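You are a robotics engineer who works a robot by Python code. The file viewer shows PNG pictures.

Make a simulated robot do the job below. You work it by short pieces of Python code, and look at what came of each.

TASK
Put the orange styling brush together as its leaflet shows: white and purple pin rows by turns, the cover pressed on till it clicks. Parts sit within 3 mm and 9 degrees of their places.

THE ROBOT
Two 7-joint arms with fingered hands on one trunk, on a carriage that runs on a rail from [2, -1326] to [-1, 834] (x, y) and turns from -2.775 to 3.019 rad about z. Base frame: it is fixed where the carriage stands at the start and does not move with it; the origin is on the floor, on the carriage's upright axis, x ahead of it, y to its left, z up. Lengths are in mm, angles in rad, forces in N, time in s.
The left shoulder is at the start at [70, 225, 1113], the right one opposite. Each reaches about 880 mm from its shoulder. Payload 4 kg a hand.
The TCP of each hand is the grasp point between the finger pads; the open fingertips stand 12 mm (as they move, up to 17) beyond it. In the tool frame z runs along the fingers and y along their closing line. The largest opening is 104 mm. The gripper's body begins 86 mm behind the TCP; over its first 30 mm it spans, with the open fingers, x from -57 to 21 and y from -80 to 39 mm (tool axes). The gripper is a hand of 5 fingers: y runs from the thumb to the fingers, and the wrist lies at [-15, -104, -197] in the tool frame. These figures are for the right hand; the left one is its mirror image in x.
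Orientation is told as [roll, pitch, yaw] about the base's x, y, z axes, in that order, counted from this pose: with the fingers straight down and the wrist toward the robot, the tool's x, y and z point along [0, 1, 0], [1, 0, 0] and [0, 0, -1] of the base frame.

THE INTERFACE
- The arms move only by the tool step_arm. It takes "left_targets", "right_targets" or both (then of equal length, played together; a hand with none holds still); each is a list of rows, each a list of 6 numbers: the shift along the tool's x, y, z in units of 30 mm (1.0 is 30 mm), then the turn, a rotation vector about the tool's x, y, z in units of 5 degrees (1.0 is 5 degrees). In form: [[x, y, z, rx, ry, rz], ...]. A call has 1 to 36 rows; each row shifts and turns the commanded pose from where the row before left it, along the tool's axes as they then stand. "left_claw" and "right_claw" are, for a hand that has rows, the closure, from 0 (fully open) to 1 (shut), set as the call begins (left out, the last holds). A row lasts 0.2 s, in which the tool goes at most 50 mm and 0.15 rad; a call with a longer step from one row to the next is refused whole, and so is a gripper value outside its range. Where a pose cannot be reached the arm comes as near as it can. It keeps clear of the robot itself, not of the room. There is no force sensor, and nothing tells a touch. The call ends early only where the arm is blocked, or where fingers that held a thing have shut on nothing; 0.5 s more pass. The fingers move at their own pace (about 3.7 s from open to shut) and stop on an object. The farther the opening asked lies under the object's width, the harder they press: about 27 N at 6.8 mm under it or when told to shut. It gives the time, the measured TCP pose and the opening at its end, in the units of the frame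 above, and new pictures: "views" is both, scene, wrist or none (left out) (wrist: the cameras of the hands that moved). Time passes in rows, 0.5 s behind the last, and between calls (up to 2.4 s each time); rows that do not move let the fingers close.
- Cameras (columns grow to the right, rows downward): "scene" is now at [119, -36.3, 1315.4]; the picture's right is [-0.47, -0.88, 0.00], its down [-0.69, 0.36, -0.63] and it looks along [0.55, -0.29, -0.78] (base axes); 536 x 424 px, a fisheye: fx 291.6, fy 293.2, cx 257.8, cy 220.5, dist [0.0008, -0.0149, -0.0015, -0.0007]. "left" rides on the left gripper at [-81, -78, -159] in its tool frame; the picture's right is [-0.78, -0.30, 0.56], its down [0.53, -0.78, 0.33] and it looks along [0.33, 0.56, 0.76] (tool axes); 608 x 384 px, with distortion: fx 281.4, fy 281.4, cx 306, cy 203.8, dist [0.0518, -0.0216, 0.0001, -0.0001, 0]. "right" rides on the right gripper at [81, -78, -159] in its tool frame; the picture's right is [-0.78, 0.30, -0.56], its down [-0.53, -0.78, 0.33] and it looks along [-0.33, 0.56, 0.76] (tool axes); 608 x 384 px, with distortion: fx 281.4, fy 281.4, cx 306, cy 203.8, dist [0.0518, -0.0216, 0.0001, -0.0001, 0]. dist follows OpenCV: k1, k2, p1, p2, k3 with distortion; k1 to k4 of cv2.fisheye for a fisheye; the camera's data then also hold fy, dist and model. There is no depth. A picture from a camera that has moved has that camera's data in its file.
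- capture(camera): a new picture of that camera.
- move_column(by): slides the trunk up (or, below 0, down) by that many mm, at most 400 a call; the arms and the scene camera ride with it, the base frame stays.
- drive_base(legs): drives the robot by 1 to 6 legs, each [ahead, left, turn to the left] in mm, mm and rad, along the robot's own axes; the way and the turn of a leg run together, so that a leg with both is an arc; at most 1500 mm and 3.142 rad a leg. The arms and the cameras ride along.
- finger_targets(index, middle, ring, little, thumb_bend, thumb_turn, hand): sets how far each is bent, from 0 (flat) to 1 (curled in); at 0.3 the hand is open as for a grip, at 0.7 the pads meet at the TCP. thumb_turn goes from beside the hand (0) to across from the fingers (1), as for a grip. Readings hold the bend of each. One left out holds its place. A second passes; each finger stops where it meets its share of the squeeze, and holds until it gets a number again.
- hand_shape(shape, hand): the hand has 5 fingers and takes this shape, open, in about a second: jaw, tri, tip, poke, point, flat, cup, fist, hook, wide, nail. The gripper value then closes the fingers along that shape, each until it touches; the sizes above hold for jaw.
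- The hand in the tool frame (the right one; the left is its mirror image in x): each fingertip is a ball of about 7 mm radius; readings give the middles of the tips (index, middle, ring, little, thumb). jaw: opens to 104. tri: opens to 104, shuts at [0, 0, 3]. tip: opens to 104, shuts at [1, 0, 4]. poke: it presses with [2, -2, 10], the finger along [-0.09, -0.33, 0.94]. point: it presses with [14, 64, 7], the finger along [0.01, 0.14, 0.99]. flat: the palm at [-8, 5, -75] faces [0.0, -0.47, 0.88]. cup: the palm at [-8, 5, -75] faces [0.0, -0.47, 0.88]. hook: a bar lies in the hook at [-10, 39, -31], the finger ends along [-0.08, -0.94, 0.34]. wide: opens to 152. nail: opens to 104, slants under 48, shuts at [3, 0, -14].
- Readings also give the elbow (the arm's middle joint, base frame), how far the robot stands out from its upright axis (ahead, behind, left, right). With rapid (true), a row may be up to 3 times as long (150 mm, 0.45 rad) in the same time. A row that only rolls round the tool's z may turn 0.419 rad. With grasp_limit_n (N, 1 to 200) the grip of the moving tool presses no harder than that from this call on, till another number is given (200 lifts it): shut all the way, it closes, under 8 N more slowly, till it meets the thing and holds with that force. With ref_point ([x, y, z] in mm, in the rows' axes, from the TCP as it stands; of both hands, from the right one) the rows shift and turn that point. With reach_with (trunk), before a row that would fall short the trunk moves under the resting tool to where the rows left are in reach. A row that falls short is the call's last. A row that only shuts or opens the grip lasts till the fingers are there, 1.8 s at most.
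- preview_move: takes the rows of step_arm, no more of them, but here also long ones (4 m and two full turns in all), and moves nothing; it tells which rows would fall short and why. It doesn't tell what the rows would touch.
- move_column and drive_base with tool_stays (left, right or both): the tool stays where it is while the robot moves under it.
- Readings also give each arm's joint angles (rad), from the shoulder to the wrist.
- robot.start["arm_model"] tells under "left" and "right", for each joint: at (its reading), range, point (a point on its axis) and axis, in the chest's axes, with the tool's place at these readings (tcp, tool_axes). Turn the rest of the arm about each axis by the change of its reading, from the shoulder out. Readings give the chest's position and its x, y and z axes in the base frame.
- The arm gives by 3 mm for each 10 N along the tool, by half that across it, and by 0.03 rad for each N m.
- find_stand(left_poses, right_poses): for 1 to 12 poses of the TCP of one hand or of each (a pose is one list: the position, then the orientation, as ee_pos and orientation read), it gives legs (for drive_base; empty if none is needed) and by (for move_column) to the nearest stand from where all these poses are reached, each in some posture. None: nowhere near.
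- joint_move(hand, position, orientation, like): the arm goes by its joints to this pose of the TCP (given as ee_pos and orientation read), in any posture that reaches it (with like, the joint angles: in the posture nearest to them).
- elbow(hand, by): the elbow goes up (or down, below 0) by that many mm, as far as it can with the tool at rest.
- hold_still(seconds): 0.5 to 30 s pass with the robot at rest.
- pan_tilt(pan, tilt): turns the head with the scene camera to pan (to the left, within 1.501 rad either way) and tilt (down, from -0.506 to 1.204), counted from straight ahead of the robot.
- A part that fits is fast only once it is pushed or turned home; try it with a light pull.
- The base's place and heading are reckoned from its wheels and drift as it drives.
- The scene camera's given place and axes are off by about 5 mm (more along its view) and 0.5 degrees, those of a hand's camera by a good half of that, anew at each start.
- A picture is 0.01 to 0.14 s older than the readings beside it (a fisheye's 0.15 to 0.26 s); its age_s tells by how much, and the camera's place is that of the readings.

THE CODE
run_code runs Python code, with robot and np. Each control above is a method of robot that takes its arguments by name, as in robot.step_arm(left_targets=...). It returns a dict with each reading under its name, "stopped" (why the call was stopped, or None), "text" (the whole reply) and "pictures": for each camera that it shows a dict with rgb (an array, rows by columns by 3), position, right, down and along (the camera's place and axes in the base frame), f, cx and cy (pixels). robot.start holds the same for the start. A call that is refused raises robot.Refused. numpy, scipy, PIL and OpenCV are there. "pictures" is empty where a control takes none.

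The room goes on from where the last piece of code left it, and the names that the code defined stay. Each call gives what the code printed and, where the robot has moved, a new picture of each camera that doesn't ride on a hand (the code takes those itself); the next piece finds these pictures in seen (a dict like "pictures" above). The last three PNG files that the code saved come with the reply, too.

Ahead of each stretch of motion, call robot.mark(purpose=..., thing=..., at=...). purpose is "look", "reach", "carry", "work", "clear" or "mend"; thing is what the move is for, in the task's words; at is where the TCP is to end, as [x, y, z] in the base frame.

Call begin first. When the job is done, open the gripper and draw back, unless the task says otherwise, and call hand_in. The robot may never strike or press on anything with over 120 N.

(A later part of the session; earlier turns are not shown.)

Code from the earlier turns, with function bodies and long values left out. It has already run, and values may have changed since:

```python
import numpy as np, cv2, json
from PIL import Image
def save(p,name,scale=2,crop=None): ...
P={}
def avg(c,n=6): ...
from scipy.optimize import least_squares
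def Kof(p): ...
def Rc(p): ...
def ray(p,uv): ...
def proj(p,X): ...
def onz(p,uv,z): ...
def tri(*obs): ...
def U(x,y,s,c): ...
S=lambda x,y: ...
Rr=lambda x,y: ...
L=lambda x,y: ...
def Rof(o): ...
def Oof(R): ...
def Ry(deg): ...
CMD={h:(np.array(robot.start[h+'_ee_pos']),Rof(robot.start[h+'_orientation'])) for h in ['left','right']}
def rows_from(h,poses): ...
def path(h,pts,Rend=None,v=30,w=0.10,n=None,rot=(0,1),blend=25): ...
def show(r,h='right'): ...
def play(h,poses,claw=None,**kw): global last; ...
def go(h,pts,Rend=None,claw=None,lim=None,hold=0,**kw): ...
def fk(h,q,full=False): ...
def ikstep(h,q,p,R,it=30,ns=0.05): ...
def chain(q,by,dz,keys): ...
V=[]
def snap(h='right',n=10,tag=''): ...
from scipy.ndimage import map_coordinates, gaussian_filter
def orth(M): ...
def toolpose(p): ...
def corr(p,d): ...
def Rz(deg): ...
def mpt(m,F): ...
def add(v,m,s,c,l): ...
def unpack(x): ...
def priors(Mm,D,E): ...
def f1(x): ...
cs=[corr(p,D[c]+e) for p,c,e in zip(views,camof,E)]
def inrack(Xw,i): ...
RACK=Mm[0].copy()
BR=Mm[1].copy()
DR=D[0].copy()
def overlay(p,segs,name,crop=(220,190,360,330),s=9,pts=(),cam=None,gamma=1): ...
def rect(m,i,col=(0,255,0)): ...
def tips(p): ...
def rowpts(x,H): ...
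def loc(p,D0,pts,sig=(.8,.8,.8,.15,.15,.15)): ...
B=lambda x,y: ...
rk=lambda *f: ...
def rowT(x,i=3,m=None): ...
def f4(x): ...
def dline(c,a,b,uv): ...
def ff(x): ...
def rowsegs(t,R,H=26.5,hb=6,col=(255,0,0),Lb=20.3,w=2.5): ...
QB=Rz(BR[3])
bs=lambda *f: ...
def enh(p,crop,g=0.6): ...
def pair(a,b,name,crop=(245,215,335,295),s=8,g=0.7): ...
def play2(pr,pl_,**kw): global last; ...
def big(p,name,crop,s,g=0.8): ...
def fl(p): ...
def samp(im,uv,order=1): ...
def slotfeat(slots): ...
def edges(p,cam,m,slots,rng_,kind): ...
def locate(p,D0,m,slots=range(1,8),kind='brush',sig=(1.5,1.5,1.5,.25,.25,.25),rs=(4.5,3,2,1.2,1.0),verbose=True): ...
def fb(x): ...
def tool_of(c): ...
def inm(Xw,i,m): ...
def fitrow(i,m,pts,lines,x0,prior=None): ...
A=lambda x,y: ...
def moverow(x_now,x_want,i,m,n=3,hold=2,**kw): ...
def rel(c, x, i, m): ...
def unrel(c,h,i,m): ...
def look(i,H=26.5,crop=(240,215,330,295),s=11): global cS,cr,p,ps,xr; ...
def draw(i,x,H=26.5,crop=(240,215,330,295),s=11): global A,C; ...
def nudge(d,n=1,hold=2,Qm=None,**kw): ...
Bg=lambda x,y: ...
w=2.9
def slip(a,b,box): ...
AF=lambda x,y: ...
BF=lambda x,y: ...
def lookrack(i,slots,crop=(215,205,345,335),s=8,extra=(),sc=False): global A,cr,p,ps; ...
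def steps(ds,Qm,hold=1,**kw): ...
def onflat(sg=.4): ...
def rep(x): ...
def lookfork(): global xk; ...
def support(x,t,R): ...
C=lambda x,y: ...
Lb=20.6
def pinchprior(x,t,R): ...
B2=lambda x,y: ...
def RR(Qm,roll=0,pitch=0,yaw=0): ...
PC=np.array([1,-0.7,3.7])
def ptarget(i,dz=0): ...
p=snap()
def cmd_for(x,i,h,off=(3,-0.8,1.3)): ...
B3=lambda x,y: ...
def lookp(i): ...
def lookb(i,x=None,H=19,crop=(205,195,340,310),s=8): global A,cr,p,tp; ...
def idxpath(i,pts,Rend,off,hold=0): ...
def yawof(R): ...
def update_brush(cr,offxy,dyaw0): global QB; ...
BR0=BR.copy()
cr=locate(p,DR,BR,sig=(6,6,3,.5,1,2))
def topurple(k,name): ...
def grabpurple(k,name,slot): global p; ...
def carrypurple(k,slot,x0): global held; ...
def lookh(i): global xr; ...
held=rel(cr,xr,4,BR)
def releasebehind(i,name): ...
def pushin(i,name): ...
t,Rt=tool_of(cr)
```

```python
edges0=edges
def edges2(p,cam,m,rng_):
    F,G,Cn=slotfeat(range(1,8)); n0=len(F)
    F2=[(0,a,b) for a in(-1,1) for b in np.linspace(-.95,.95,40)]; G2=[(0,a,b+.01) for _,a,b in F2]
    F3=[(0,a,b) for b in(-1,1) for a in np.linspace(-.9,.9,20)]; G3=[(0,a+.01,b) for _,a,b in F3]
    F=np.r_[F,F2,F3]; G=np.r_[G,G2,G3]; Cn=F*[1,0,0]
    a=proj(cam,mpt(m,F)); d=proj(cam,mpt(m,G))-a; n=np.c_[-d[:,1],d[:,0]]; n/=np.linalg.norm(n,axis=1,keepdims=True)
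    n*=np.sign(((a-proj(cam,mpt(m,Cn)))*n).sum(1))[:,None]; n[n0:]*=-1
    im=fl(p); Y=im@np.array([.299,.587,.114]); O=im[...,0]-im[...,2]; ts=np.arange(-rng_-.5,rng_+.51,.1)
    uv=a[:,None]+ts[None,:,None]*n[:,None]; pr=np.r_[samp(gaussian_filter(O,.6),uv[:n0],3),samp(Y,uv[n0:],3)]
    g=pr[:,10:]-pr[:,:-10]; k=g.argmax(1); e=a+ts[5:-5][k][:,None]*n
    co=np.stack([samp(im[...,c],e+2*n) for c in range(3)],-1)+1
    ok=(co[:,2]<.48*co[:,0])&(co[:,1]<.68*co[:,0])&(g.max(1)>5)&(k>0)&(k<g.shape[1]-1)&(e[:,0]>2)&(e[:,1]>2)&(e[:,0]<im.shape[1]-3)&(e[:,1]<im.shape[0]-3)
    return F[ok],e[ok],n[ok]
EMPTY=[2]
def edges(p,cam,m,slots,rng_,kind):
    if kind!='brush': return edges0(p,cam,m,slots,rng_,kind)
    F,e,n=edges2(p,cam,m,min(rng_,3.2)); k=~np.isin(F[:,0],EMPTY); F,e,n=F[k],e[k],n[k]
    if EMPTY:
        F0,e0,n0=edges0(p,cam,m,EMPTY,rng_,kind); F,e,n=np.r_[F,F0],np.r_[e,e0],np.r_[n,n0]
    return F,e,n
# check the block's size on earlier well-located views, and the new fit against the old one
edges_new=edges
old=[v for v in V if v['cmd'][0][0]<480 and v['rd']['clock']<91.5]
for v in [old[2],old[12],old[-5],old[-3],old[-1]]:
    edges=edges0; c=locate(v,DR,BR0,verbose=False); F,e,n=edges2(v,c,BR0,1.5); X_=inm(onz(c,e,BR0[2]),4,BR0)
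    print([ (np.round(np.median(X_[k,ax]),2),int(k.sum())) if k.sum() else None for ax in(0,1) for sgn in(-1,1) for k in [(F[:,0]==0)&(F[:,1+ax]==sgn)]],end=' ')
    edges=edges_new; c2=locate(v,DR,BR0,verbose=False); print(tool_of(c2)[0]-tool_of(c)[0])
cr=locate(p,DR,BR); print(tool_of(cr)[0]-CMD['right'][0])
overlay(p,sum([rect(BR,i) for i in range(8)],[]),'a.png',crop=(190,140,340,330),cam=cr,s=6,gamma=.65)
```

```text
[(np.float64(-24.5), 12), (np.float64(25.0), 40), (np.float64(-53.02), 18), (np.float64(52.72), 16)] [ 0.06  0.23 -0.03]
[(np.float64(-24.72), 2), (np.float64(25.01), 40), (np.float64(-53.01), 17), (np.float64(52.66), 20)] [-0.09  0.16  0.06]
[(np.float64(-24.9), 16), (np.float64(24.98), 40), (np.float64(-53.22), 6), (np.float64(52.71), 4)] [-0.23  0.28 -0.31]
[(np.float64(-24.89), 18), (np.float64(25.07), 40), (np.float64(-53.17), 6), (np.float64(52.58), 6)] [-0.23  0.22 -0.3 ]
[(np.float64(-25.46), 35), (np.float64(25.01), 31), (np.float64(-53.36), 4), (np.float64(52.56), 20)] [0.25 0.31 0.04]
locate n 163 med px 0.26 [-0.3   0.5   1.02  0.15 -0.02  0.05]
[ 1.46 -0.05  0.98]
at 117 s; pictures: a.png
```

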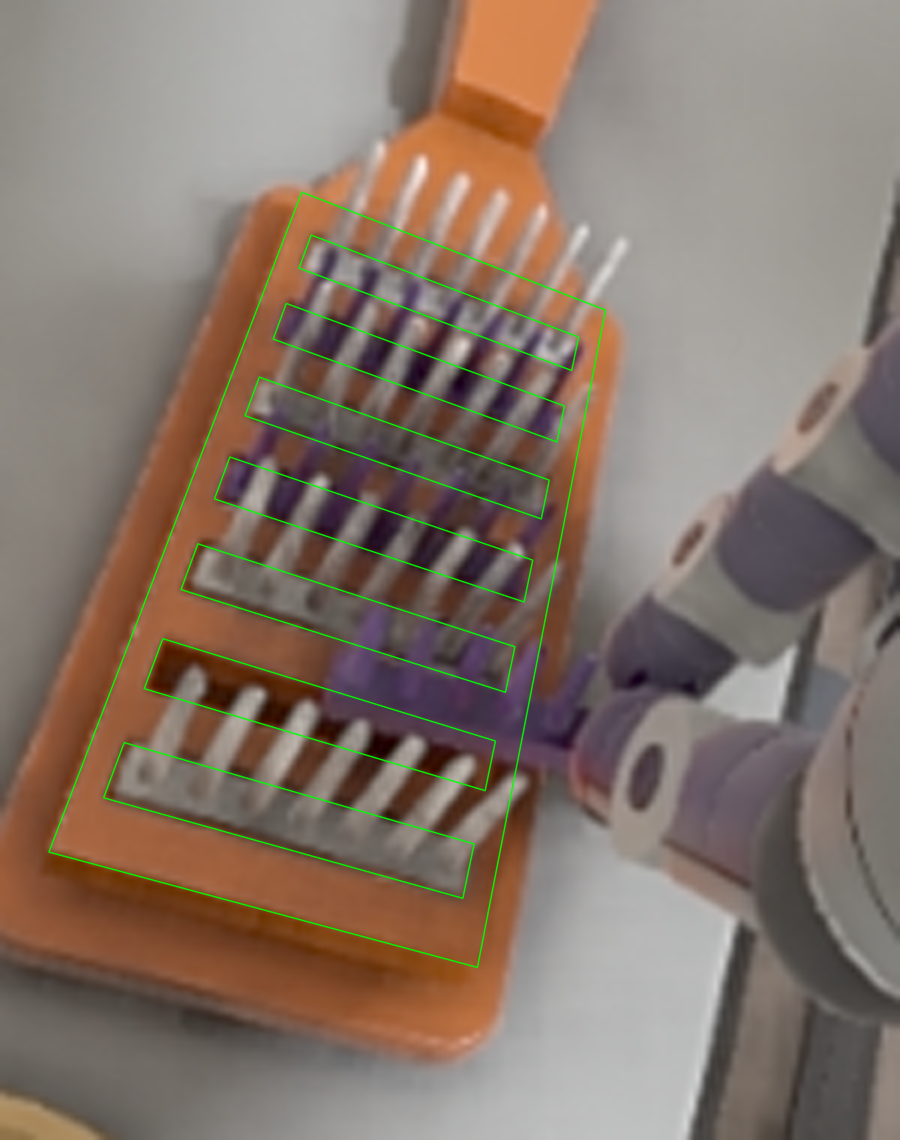

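```python
BR[7]=49.9; cr=locate(p,DR,BR); xr=unrel(cr,held,2,BR); xp=xr.copy()
pts=[(cr,(18-6*k,0,19),B3(*xy),.4) for k,xy in enumerate([(290,268),(430,303),(574,334),(713,370),(850,402)])]
pts+=[(cr,(Lb,w,-6),B3(135,540),.5),(cr,(Lb,-w,0),B3(182,375),.6)]
lines=[(cr,(20,w,-6),(-20,w,-6),B3(*xy),.3) for xy in [(310,584),(480,626),(760,693)]]+[(cr,(20,-w,0),(-20,-w,0),B3(*xy),.4) for xy in [(320,410),(460,440),(750,510)]]
xr=fitrow(2,BR,pts,lines,xr,prior=lambda x,t,R:np.r_[(x-xp)/[1,2,.6,4,1.2,3],pinchprior(x,t,R)*.6]); held=rel(cr,xr,2,BR)
r=moverow(xr,[-17.3,0.4,9.3,xr[3]*.4,7,0],2,BR,n=2,hold=0); lookh(2)
```

```text
locate n 160 med px 0.2 [-0.12  0.23  1.17  0.09 -0.1   0.03]
row [-18.17   0.09  13.55  -5.18   6.82   0.59] sd [0.23 0.32 0.56 0.46 0.62 0.62] 
 res [-0.43 -0.45  0.16 -0.37 -0.16  0.29  0.04  0.1   0.3   0.5  -0.15  0.54  0.13 -0.18 -0.37  0.02  0.23  0.53 -0.08 -0.15 -0.18 -0.43  0.13 -1.09  0.05  0.17
  0.86] 
 bottom ends [ 1.48 -0.25  5.18] [-39.23  -0.67  10.05]
right t 118.0 stop None pos [436.0, -16.7, 892.2] ori [ 11.97  -6.59 -91.9 ] err [-0.23 -0.41  1.09] gap 0.0 tips [1.8, 4.4, 5.4] [0.4, -7.4, 2.7]
locate n 176 med px 0.21 [-0.13  0.49  0.71  0.33 -0.04 -0.1 ]
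tool-cmd [ 0.82 -0.8   1.15] tips [-30.63  -4.31  23.63 -30.63   7.83  24.57]
row if fixed [-18.13  -0.25   9.52  -2.51   7.18  -0.1 ] bottom ends [ 1.45 -0.54  1.01] [-39.22  -0.47   6.14]
at 118 s; pictures: scene, a.png
```

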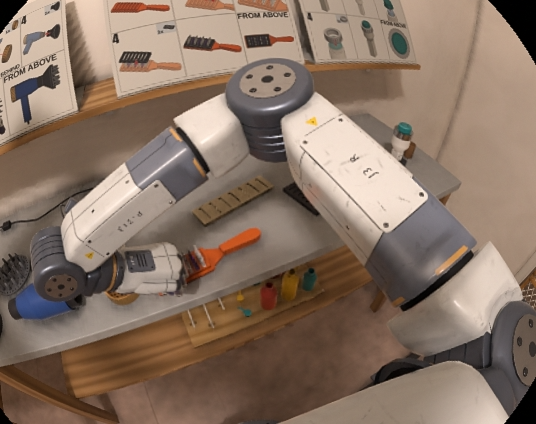

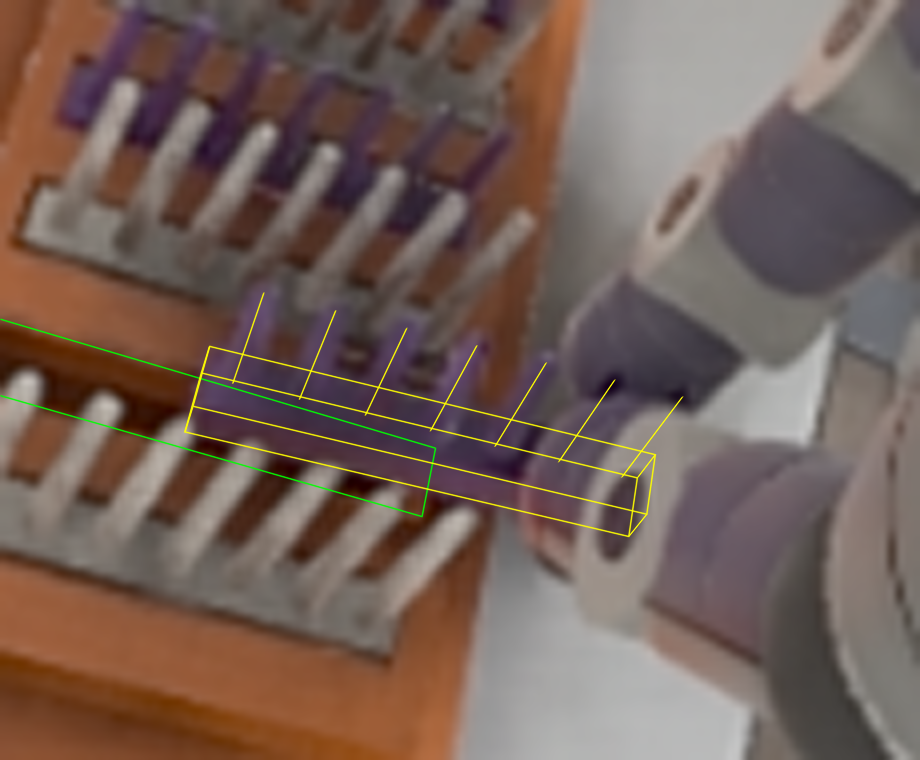

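```python
pp=p
r=steps([(0.8,0.75,-0.2),(0.9,0.8,-2),(0.9,0.8,-3.8)],QB,hold=0); lookh(2); pair(pp,p,'b.png',crop=(230,222,315,285),s=7)
```

```text
right t 118.8 stop None pos [437.8, -15.5, 888.7] ori [ 12.15  -6.76 -91.85] err [ 0.78 -0.12  1.39] gap 0.0 tips [1.8, 4.4, 5.4] [0.4, -7.4, 2.7]
locate n 182 med px 0.21 [-0.41 -0.13  0.46  0.24  0.06 -0.03]
tool-cmd [ 1.16 -0.3   1.7 ] tips [-29.34  -3.05  20.38 -29.33   9.09  21.32]
row if fixed [-16.84   1.01   6.27  -2.47   7.19  -0.15] bottom ends [ 2.75  0.7  -2.24] [-37.93   0.81   2.89]
at 119 s; pictures: scene, a.png, b.png
```

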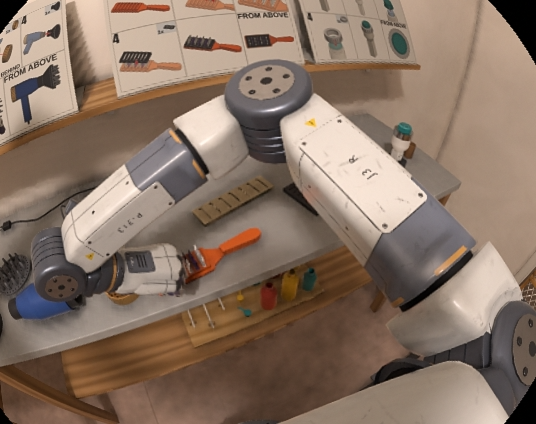

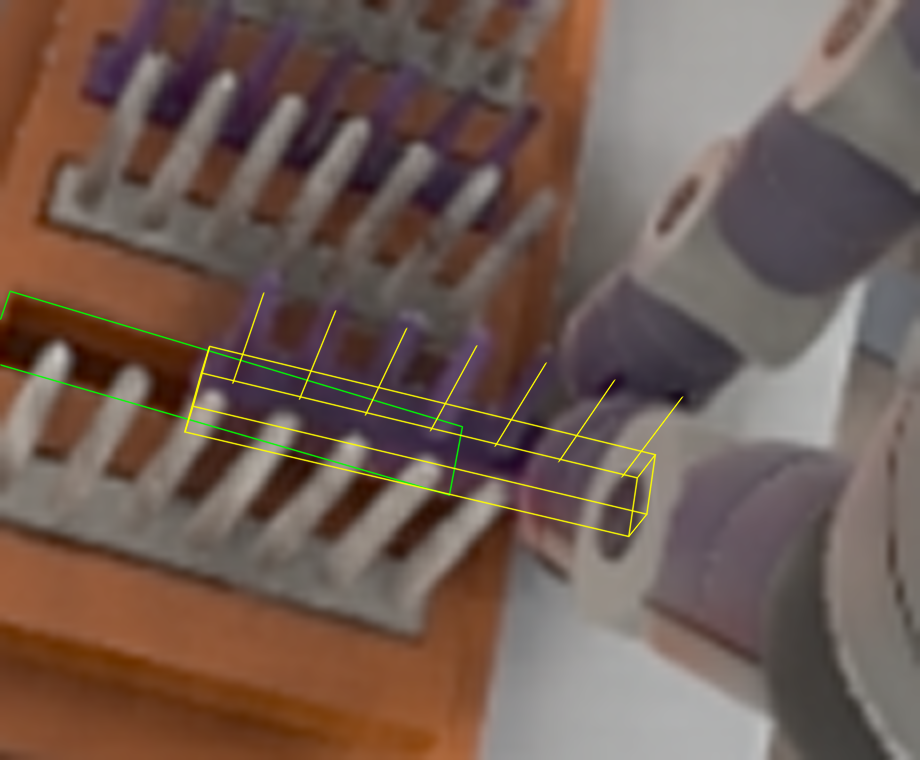

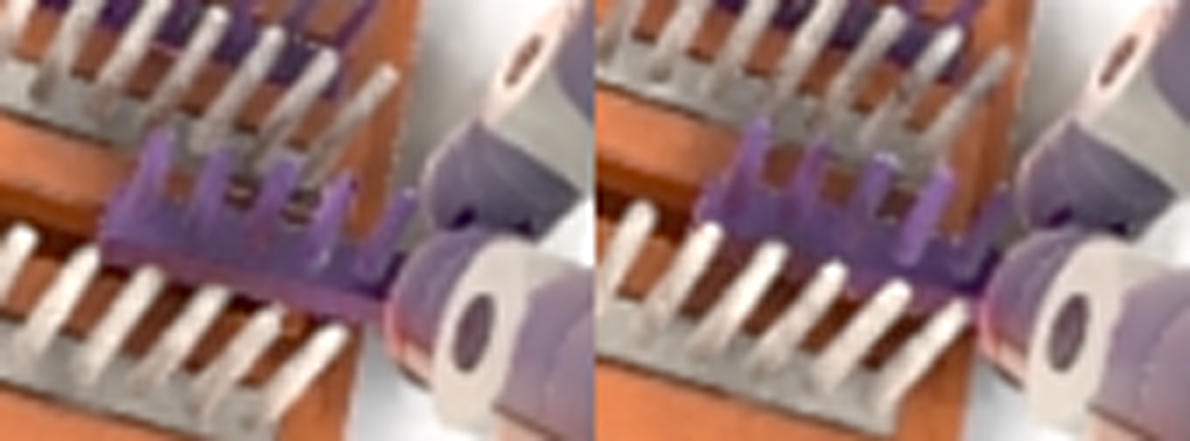

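```python
p1=p
r=steps([(-0.3,-1.0,0),(-0.3,-1.0,-1.0)],QB,hold=0); lookh(2); big(p,'b.png',(235,225,315,280),16,g=.6)
```

```text
right t 119.5 stop None pos [437.0, -16.3, 886.7] ori [ 12.03  -6.76 -91.85] err [0.15 0.11 0.39] gap 0.0 tips [1.8, 4.4, 5.4] [0.4, -7.4, 2.7]
locate n 185 med px 0.24 [-0.31 -0.78  0.62  0.21  0.04  0.06]
tool-cmd [ 1.51 -0.82  1.48] tips [-29.36  -4.63  19.16 -29.35   7.52  20.1 ]
row if fixed [-16.86  -0.57   5.06  -2.5    7.17  -0.17] bottom ends [ 2.73 -0.89 -3.45] [-37.95  -0.77   1.67]
at 120 s; pictures: scene, a.png, b.png
```

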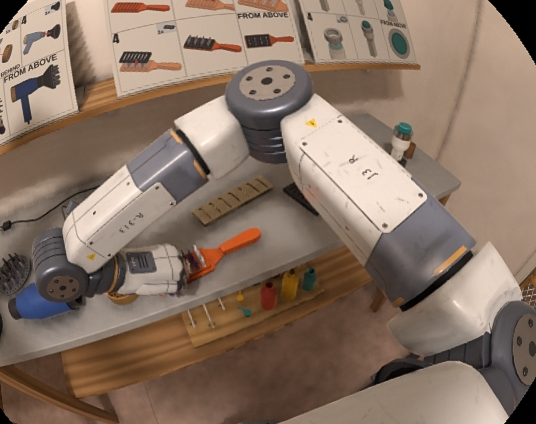

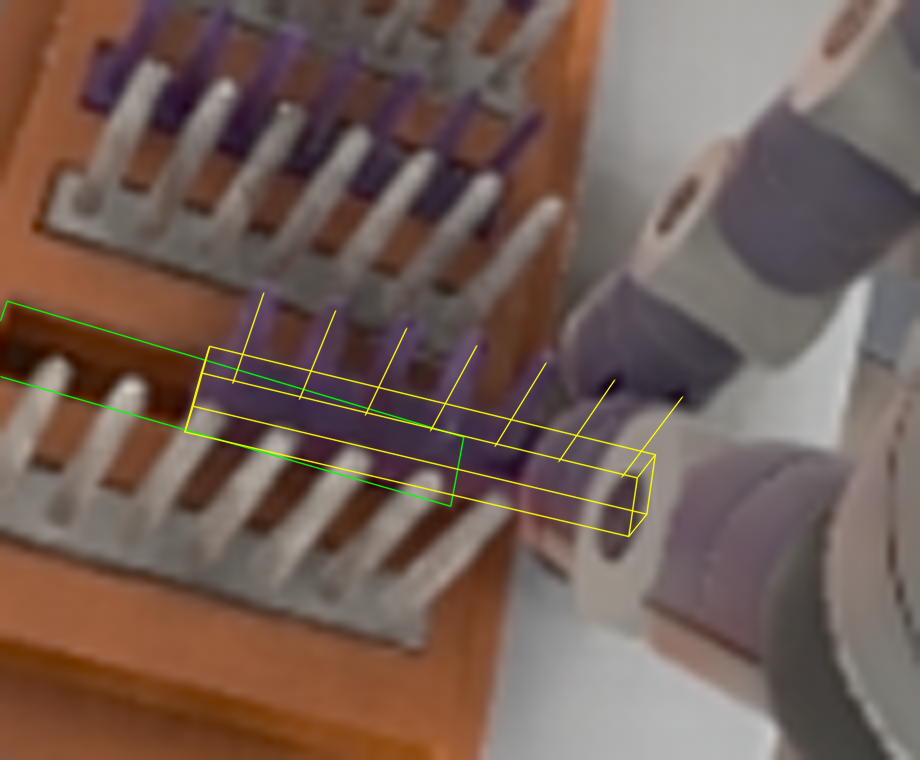

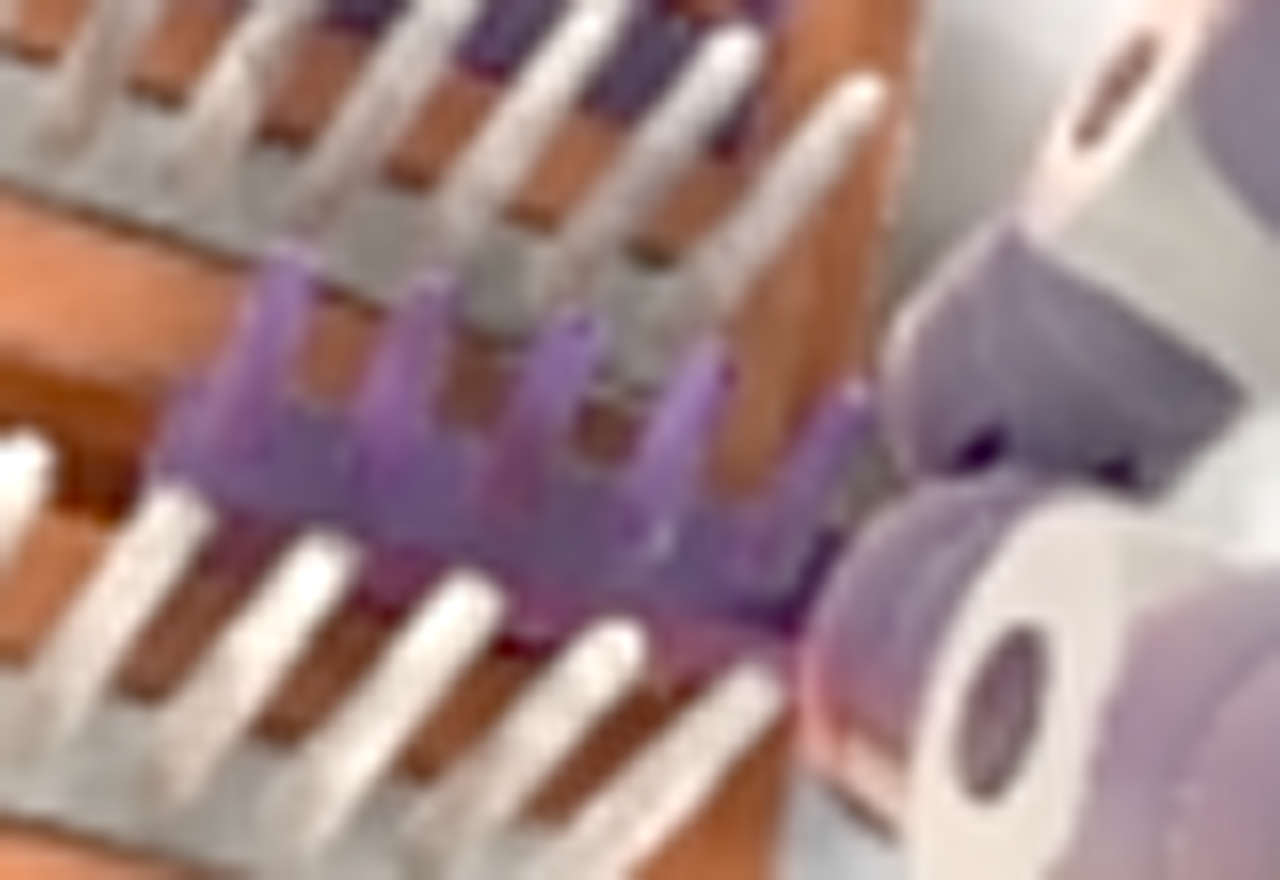

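```python
releasebehind(2,"third purple pin row")
```

```text
right t 120.9 stop None pos [436.6, -15.9, 886.6] ori [ 12.03  -6.59 -91.85] err [-0.25  0.51  0.29] gap 8.0 tips [1.6, 11.7, 4.4] [-0.4, -12.2, 2.7]
locate n 185 med px 0.22 [-0.67 -0.43  0.8   0.27  0.09 -0.02]
tool-cmd [ 1.08 -0.4   1.08] tips [-31.27 -11.13  20.55 -29.75  12.81  18.95]
right t 122.1 stop None pos [416.8, -9.4, 878.1] ori [ 21.83   0.63 -76.09] err [-0.37 -0.2   0.08] gap 7.1 tips [0.9, 11.4, 3.9] [-0.4, -12.2, 2.7]
locate n 184 med px 0.3 [-0.67  0.47  2.49  0.53  0.15 -0.05]
tool-cmd [ 1.42 -0.66  0.02] tips [-46.48  -0.48  10.43 -50.89  22.76  11.16]
at 122 s; pictures: scene, b.png, a.png
```

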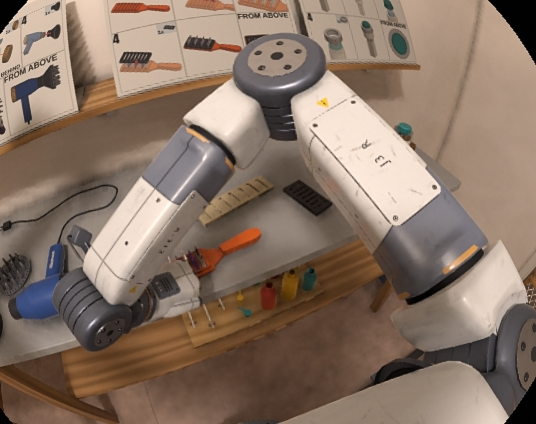

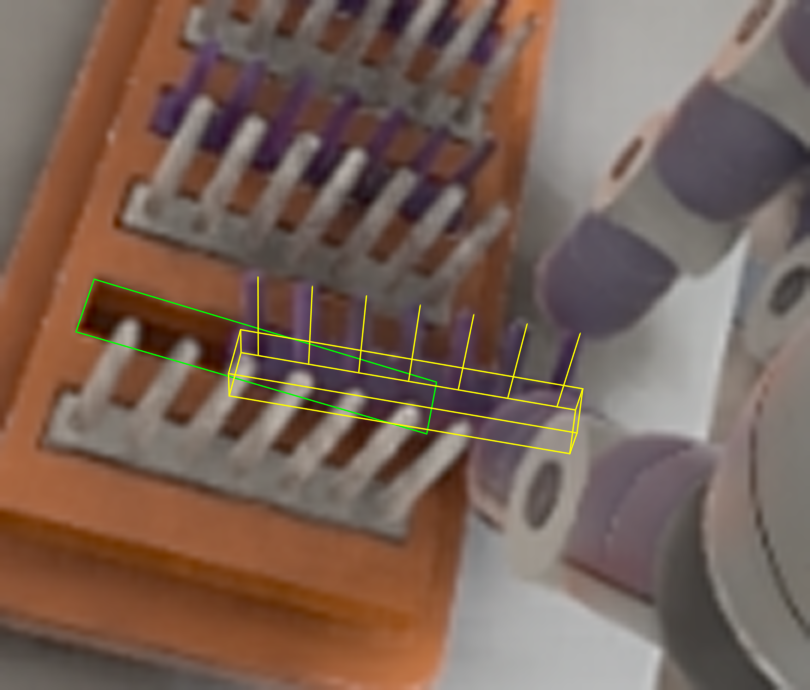

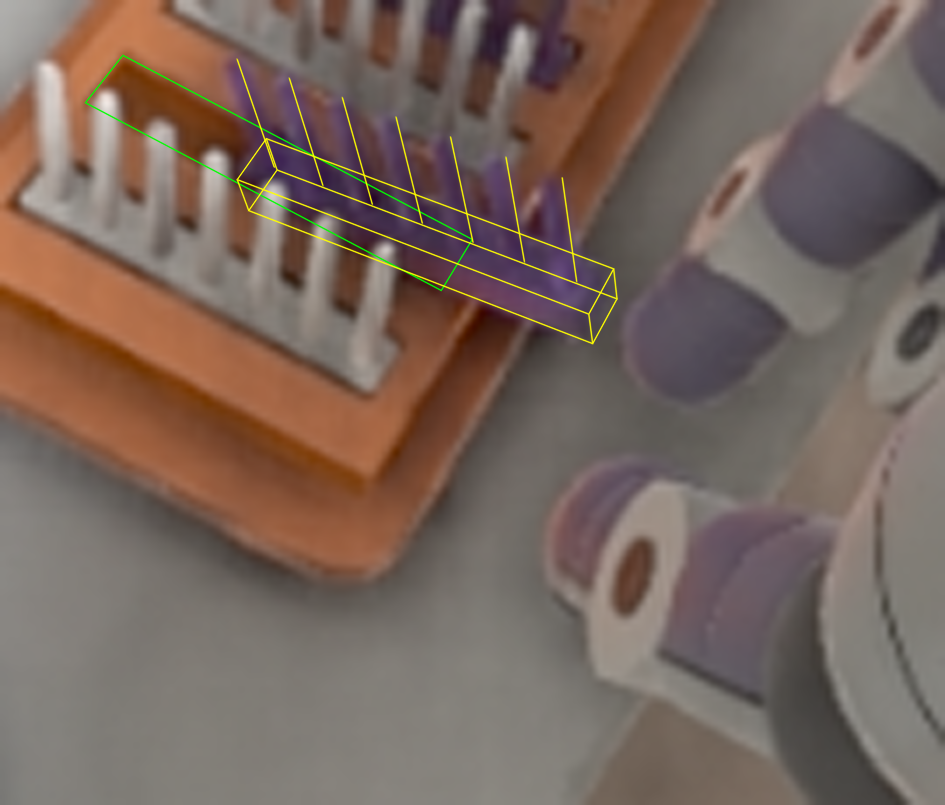

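```python
tp[0]=[-46.7,0.7,11.8]; EMPTY=[]
pushin(2,"third purple pin row")
# the cover, from the stored start pictures
save(P['right'],'b.png',14,crop=(205,170,275,255)); 
q=P['right']; q['fl']=q['rgb'].astype(np.float32); big(q,'b.png',(205,170,275,255),12,g=.55); big(V[0],'c.png',(340,305,410,384),12,g=.55)
```

```text
right t 123.6 stop None pos [437.1, -5.2, 877.7] ori [ 21.72   0.63 -76.2 ] err [0.21 0.56 0.58] gap 7.1 tips [0.9, 11.4, 3.9] [-0.4, -12.2, 2.7]
locate n 172 med px 0.18 [-0.29 -1.64  0.75  0.12 -0.06 -0.08]
tool-cmd [ 0.79 -0.01  1.33] tips [-27.04   1.15  10.78 -31.42  24.39  11.64]
at 124 s; pictures: scene, a.png, b.png, c.png
```

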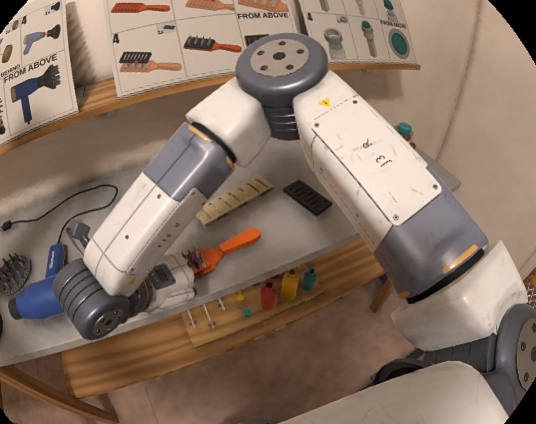

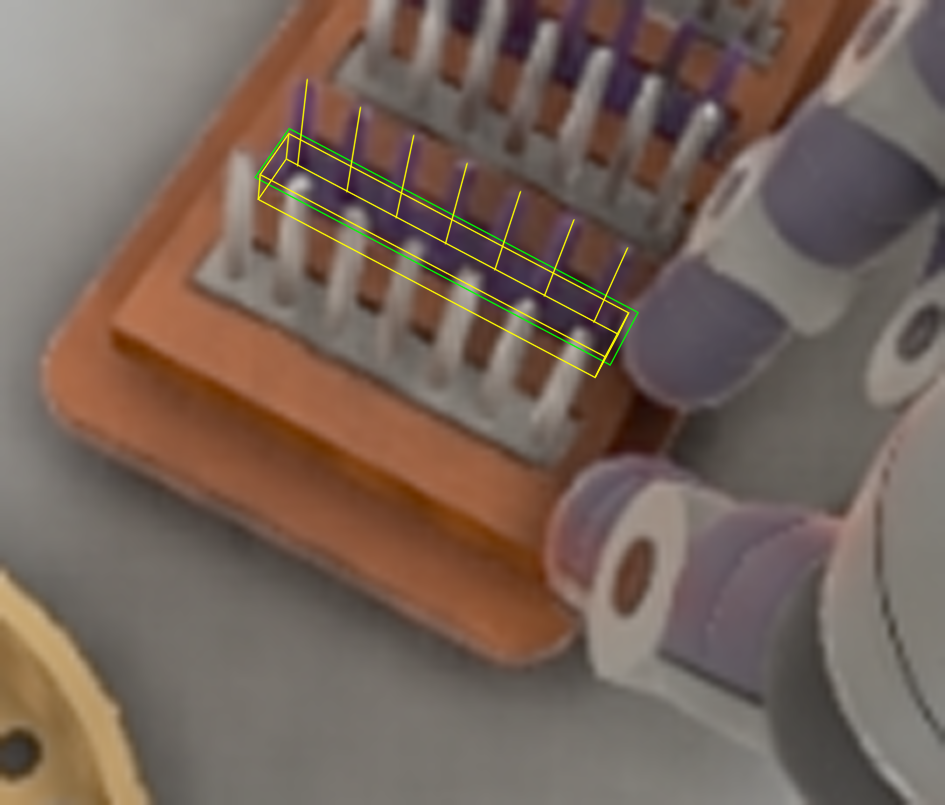

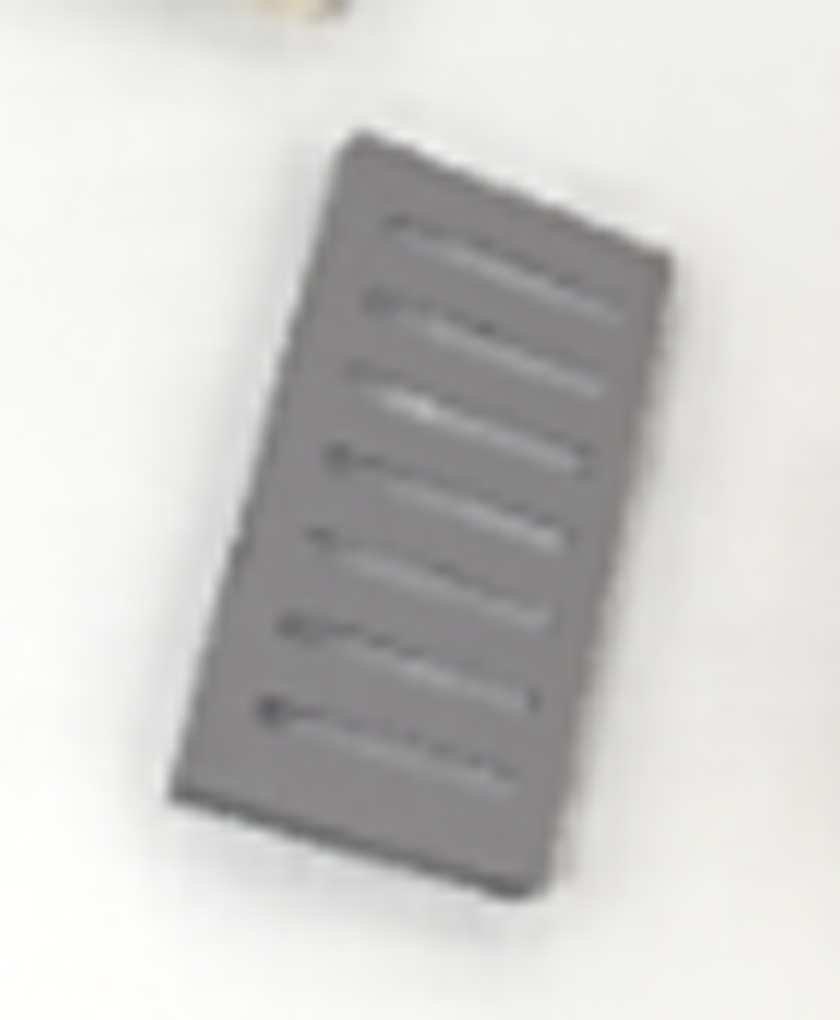

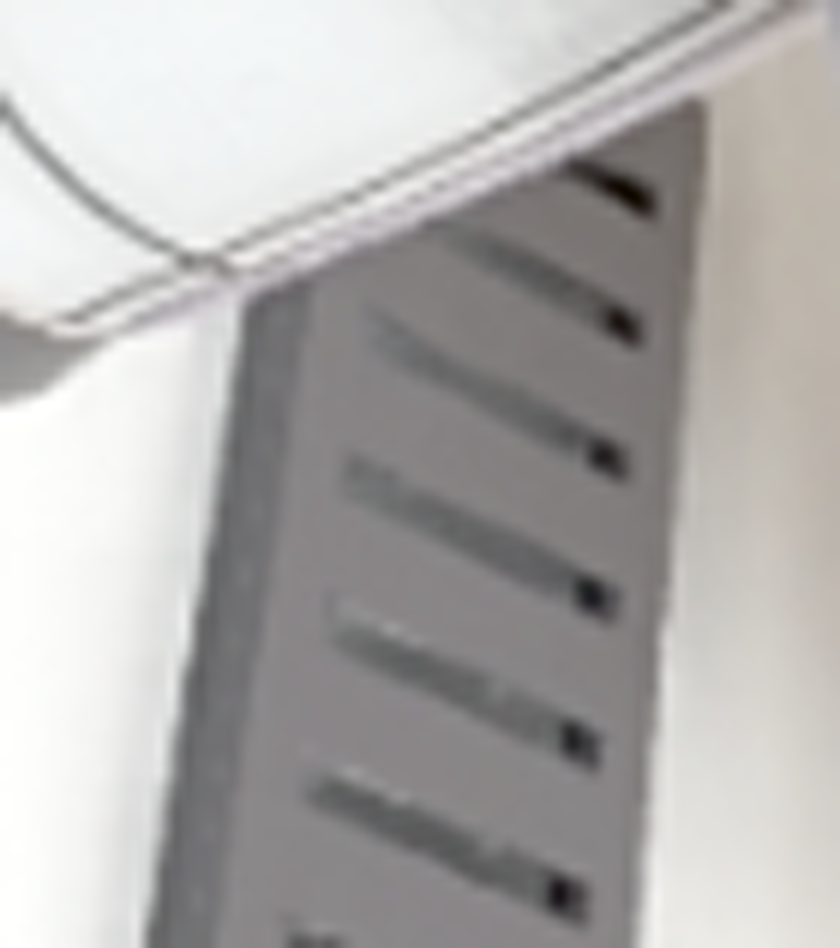

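```python
b=CMD['right'][0]; tgt=np.array([549,-375,905.])
robot.mark(purpose="reach", thing="cover", at=[549,-375,862])
ps_=path('right',[b+QB@[-7,0,10],b+QB@[-7,0,46],(b+tgt)/2+[0,0,42],tgt],Ry(-76.4),v=34,blend=10,rot=(0.15,0.9))
pv=robot.preview_move(right_targets=rows_from('right',ps_))['text']; print(len(ps_),pv.split('\n')[0],[QB.T@(x[0]-b) for x in ps_[:4]])
assert 'short' not in pv
r=play('right',ps_)
last=robot.hand_shape(shape='tri',hand='right'); show(last); print(last['right_fingertips'])
p=snap(tag='over cover'); ps=avg('scene',8)
big(p,'a.png',(150,170,400,384),5,g=.6); save(ps,'b.png',12,crop=(140,235,230,305))
```

```text
18 every row is in reach [array([-5.34, -0.  ,  9.41]), array([-6.97,  0.  , 24.82]), array([-6.22, -3.8 , 43.05]), array([ -1.73, -25.7 ,  47.34])]
right t 127.9 stop None pos [548.8, -374.6, 905.7] ori [ -0.17   0.23 -76.38] err [-0.2  0.4  0.7] gap 7.1 tips [0.9, 11.4, 3.9] [-0.4, -12.2, 2.7]
right t 128.8 stop None pos [548.7, -374.6, 905.7] ori [ -0.06   0.23 -76.38] err [-0.3  0.4  0.7] gap 95.0 tips [7.6, 55.2, 4.1] [0.3, -58.0, 1.9]
[[7.6, 55.2, 4.1], [-8.8, 52.9, 3.8], [-25.5, -7.4, -56.0], [-36.9, -7.6, -61.3], [0.3, -58.0, 1.9]]
at 131 s; pictures: scene, a.png, b.png
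```

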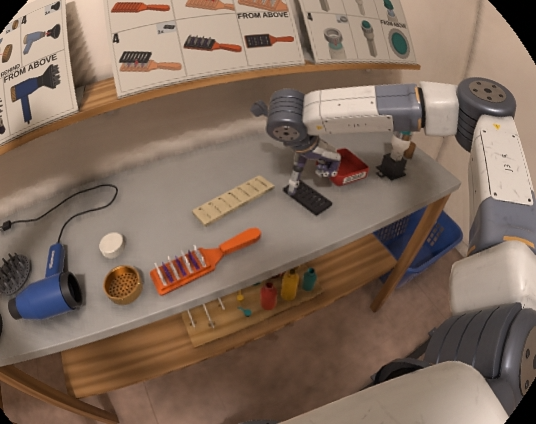

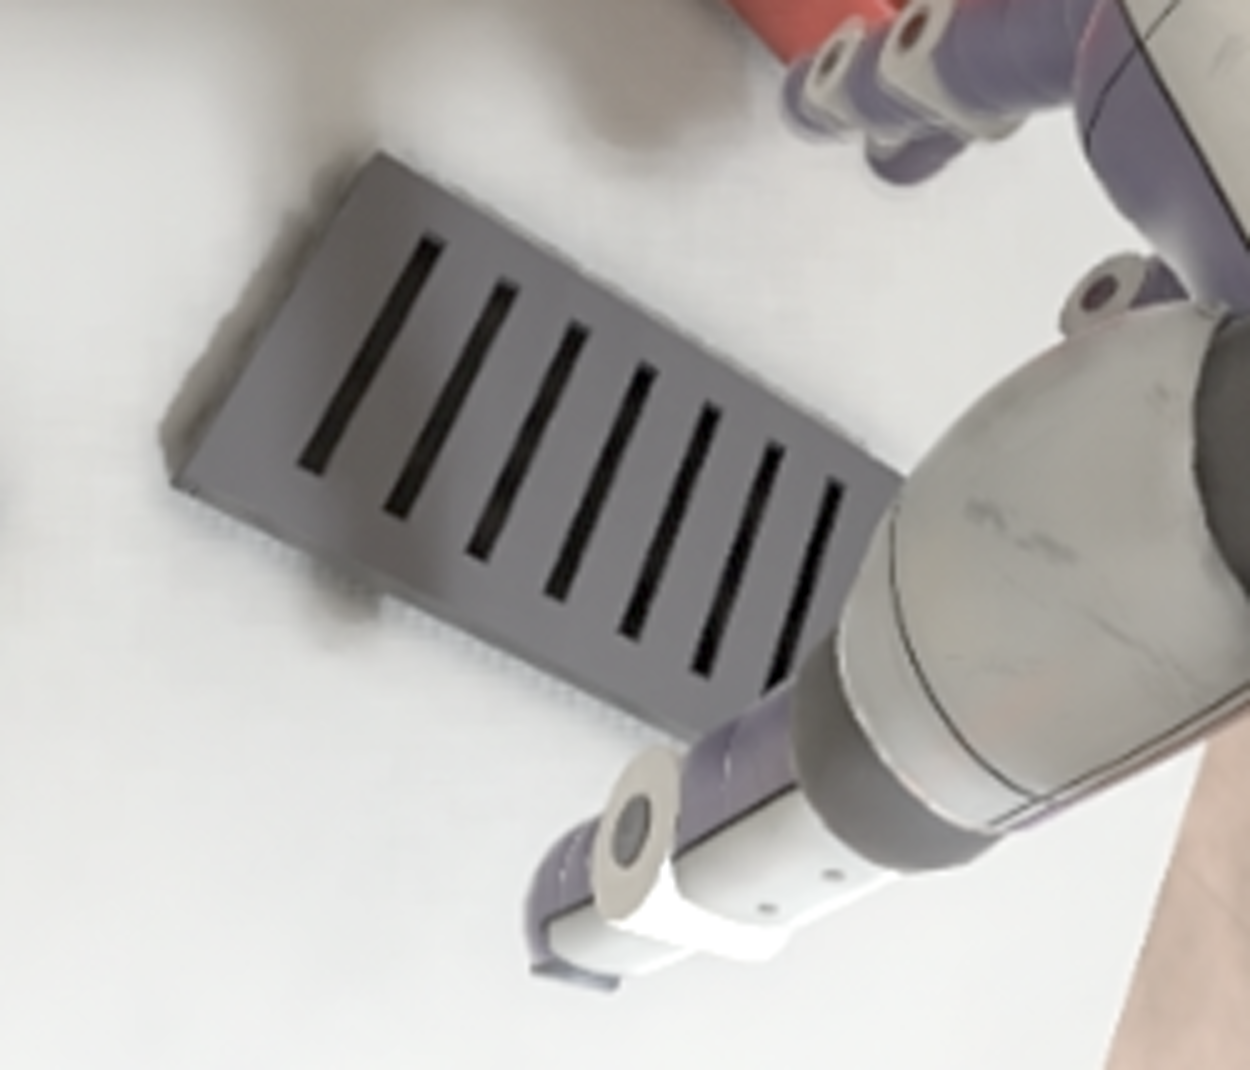

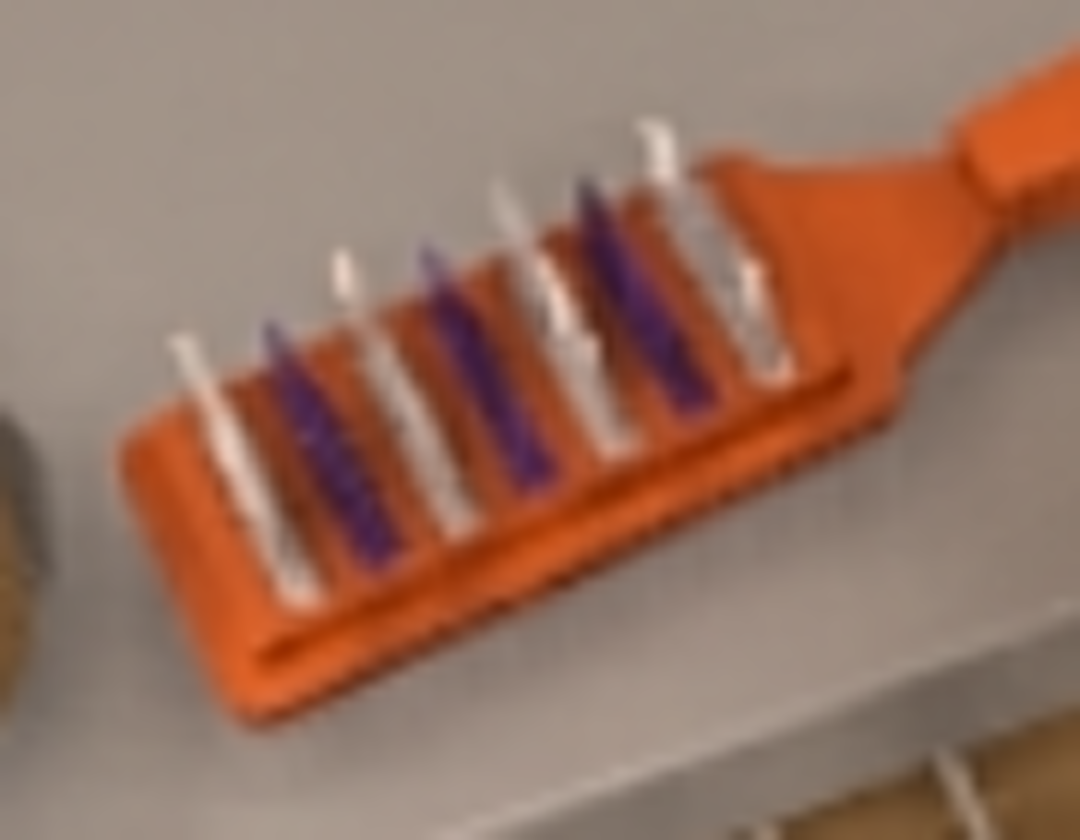

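```python
def cedges(p,cam,m,rng_):
    F,G,Cn=slotfeat(range(1,8)); a=proj(cam,mpt(m,F)); d=proj(cam,mpt(m,G))-a; n=np.c_[-d[:,1],d[:,0]]; n/=np.linalg.norm(n,axis=1,keepdims=True)
    n*=np.sign(((a-proj(cam,mpt(m,Cn)))*n).sum(1))[:,None]
    Y=fl(p)@np.array([.299,.587,.114]); ts=np.arange(-rng_-.5,rng_+.51,.1)
    pr=samp(Y,a[:,None]+ts[None,:,None]*n[:,None],3); g=pr[:,10:]-pr[:,:-10]; k=g.argmax(1); e=a+ts[5:-5][k][:,None]*n
    ok=(g.max(1)>6)&(k>0)&(k<g.shape[1]-1)&~((F[:,0]==7)&(F[:,1]<-.5)); return F[ok],e[ok],n[ok]
cr=corr(p,DR+[0,0,0,0.15,0,0]); B5=lambda x,y:U(x,y,5,(150,170))
ob=[((1,1,1),(427,232)),((1,-1,1),(296,465)),((6,-1,-1),(711,680)),((7,1,-1),(846,487))]
CV=np.array([550,-375,860,-76.4,14,41,4.4,55,111.])
CV[:4]=least_squares(lambda x:np.concatenate([proj(cr,mpt(np.r_[x,CV[4:]],f)[0])-B5(*xy) for f,xy in ob]),CV[:4]).x
for rr in(2,1.2,1):
    F,e,n=cedges(p,cr,CV,rr); ix=[0,1,2,3,5,6]
    def fc(x): m=CV.copy(); m[ix]=x; return ((proj(cr,mpt(m,F))-e)*n).sum(1)/.3
    s=least_squares(fc,CV[ix],loss='soft_l1'); CV[ix]=s.x
print(CV,len(F),np.median(np.abs(s.fun))*.3)
def sil(p,cam,a,b,ref,fr=(.1,.9),rng_=5):
    X_=np.array([a+(b-a)*f for f in np.linspace(*fr,15)]); uv=proj(cam,X_); d=uv[-1]-uv[0]; n=np.array([-d[1],d[0]])/np.linalg.norm(d); n*=np.sign((uv[7]-proj(cam,ref))@n)
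    Y=fl(p)@np.array([.299,.587,.114]); ts=np.arange(-rng_-.5,rng_+.51,.1); pr=samp(Y,uv[:,None]+ts[None,:,None]*n,3); k=(pr[:,10:]-pr[:,:-10]).argmax(1)
    return uv+ts[5:-5][k][:,None]*n
cv=lambda *f:mpt(CV,f)[0]
e=sil(p,cr,cv(0,1,1),cv(0,1,-1),CV[:3],(.05,.8)); hw=np.median(inm(onz(cr,e,CV[2]),4,CV)[:,0]); print('half width',hw); CV[7]=2*hw
def hit(cam,e,ax,val):
    o=inm(cam['position'],4,CV); d=ray(cam,e)@Rz(CV[3]); return o+d*((val-o[ax])/d[:,ax:ax+1])
e=sil(p,cr,cv(0,-1,1)-[0,0,9],cv(0,-1,-1)-[0,0,9],CV[:3],(.05,.7)); print('bottom z (near view)',np.median(hit(cr,e,0,-hw)[:,2]))
eL=sil(p,cr,cv(0,-1,1)-[0,0,9],cv(0,1,1)-[0,0,9],CV[:3]); print('half length if 9 high',np.median(hit(cr,eL,2,-9)[:,1]))
c0=cs[1]; B6=lambda x,y:U(x,y,12,(340,305))
print('side view: top edge z',hit(c0,np.array([B6(305,350),B6(225,850)]),0,-hw)[:,2],'bottom z',hit(c0,np.array([B6(236,350),B6(160,850)]),0,-hw)[:,2])
t,Rt=tool_of(cr); print('tool in cover',inm(t,4,CV),'tool-cmd',t-CMD['right'][0],np.degrees(Oof(Rt)))
overlay(p,sum([rect(CV,i) for i in range(8)],[]),'a.png',crop=(175,190,345,330),cam=cr,s=6,gamma=.6)
```

```text
[ 551.46 -375.47  861.59  -76.22   14.     41.74    3.95   55.    111.  ] 225 0.0975133823934399
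half width 30.22070927364734
bottom z (near view) -3.1304564457198865
half length if 9 high 58.80810651175824
side view: top edge z [1.4  0.55] bottom z [-8.7  -8.28]
tool in cover [-1.37 -0.84 46.28] tool-cmd [1.32 0.66 2.87] [ -0.05   0.07 -76.22]
at 131 s; pictures: a.png
```

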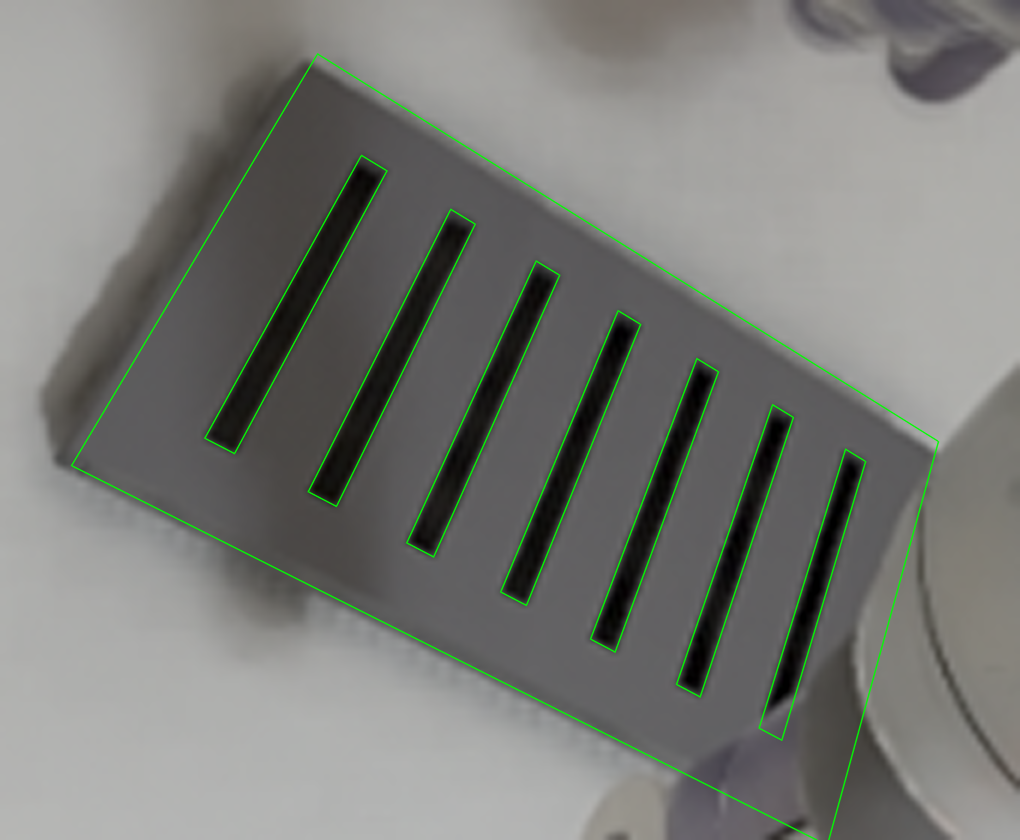

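```python
def sil(p,cam,a,b,ref,fr=(.1,.9),rng_=4):
    X_=np.array([a+(b-a)*f for f in np.linspace(*fr,15)]); uv=proj(cam,X_); d=uv[-1]-uv[0]; n=np.array([-d[1],d[0]])/np.linalg.norm(d); n*=np.sign((uv[7]-proj(cam,ref))@n)
    Y=np.minimum(fl(p)@np.array([.299,.587,.114]),85); ts=np.arange(-rng_-.5,rng_+.51,.1); pr=samp(Y,uv[:,None]+ts[None,:,None]*n,3); k=(pr[:,10:]-pr[:,:-10]).argmax(1)
    return uv+ts[5:-5][k][:,None]*n
CV[7]=56.5
e=sil(p,cr,cv(0,1,1),cv(0,1,-1),CV[:3],(.05,.8)); hw=np.median(inm(onz(cr,e,CV[2]),4,CV)[:,0]); print('half width',hw); CV[7]=2*hw; CV[8]=2*hw+56
e=sil(p,cr,cv(0,-1,1)-[0,0,9],cv(0,-1,-1)-[0,0,9],CV[:3],(.05,.7)); print('bottom z',np.median(hit(cr,e,0,-hw)[:,2]))
print('corner',inm(onz(cr,B5(380,150),CV[2]),4,CV),inm(onz(cr,B5(170,486),CV[2]-9),4,CV))
print('side view',hit(c0,np.array([B6(305,350),B6(225,850)]),0,-hw)[:,2],hit(c0,np.array([B6(236,350),B6(160,850)]),0,-hw)[:,2])
for a,b_ in [((613,388),(1122,42)),((569,466),(1283,172))]:
    print('tray',inm(tri((cs[0],U(*a,2,(0,0))),(cs[4],U(*b_,6,(130,150))))[0],4,CV))
print('rack corner',inm(rk(0,-1,-1),4,CV))
big(p,'a.png',(175,190,265,300),10,g=.8)
```

```text
half width 28.835899190378612
bottom z -8.428642798822011
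corner [28.53 56.27  0.  ] [-28.73  56.18  -9.  ]
side view [-0.06 -0.92] [-10.21  -9.79]
tray [122.29  80.05  19.59]
tray [ 72.11 -39.69  45.23]
rack corner [-39.25  76.02  -0.56]
at 131 s; pictures: a.png
```

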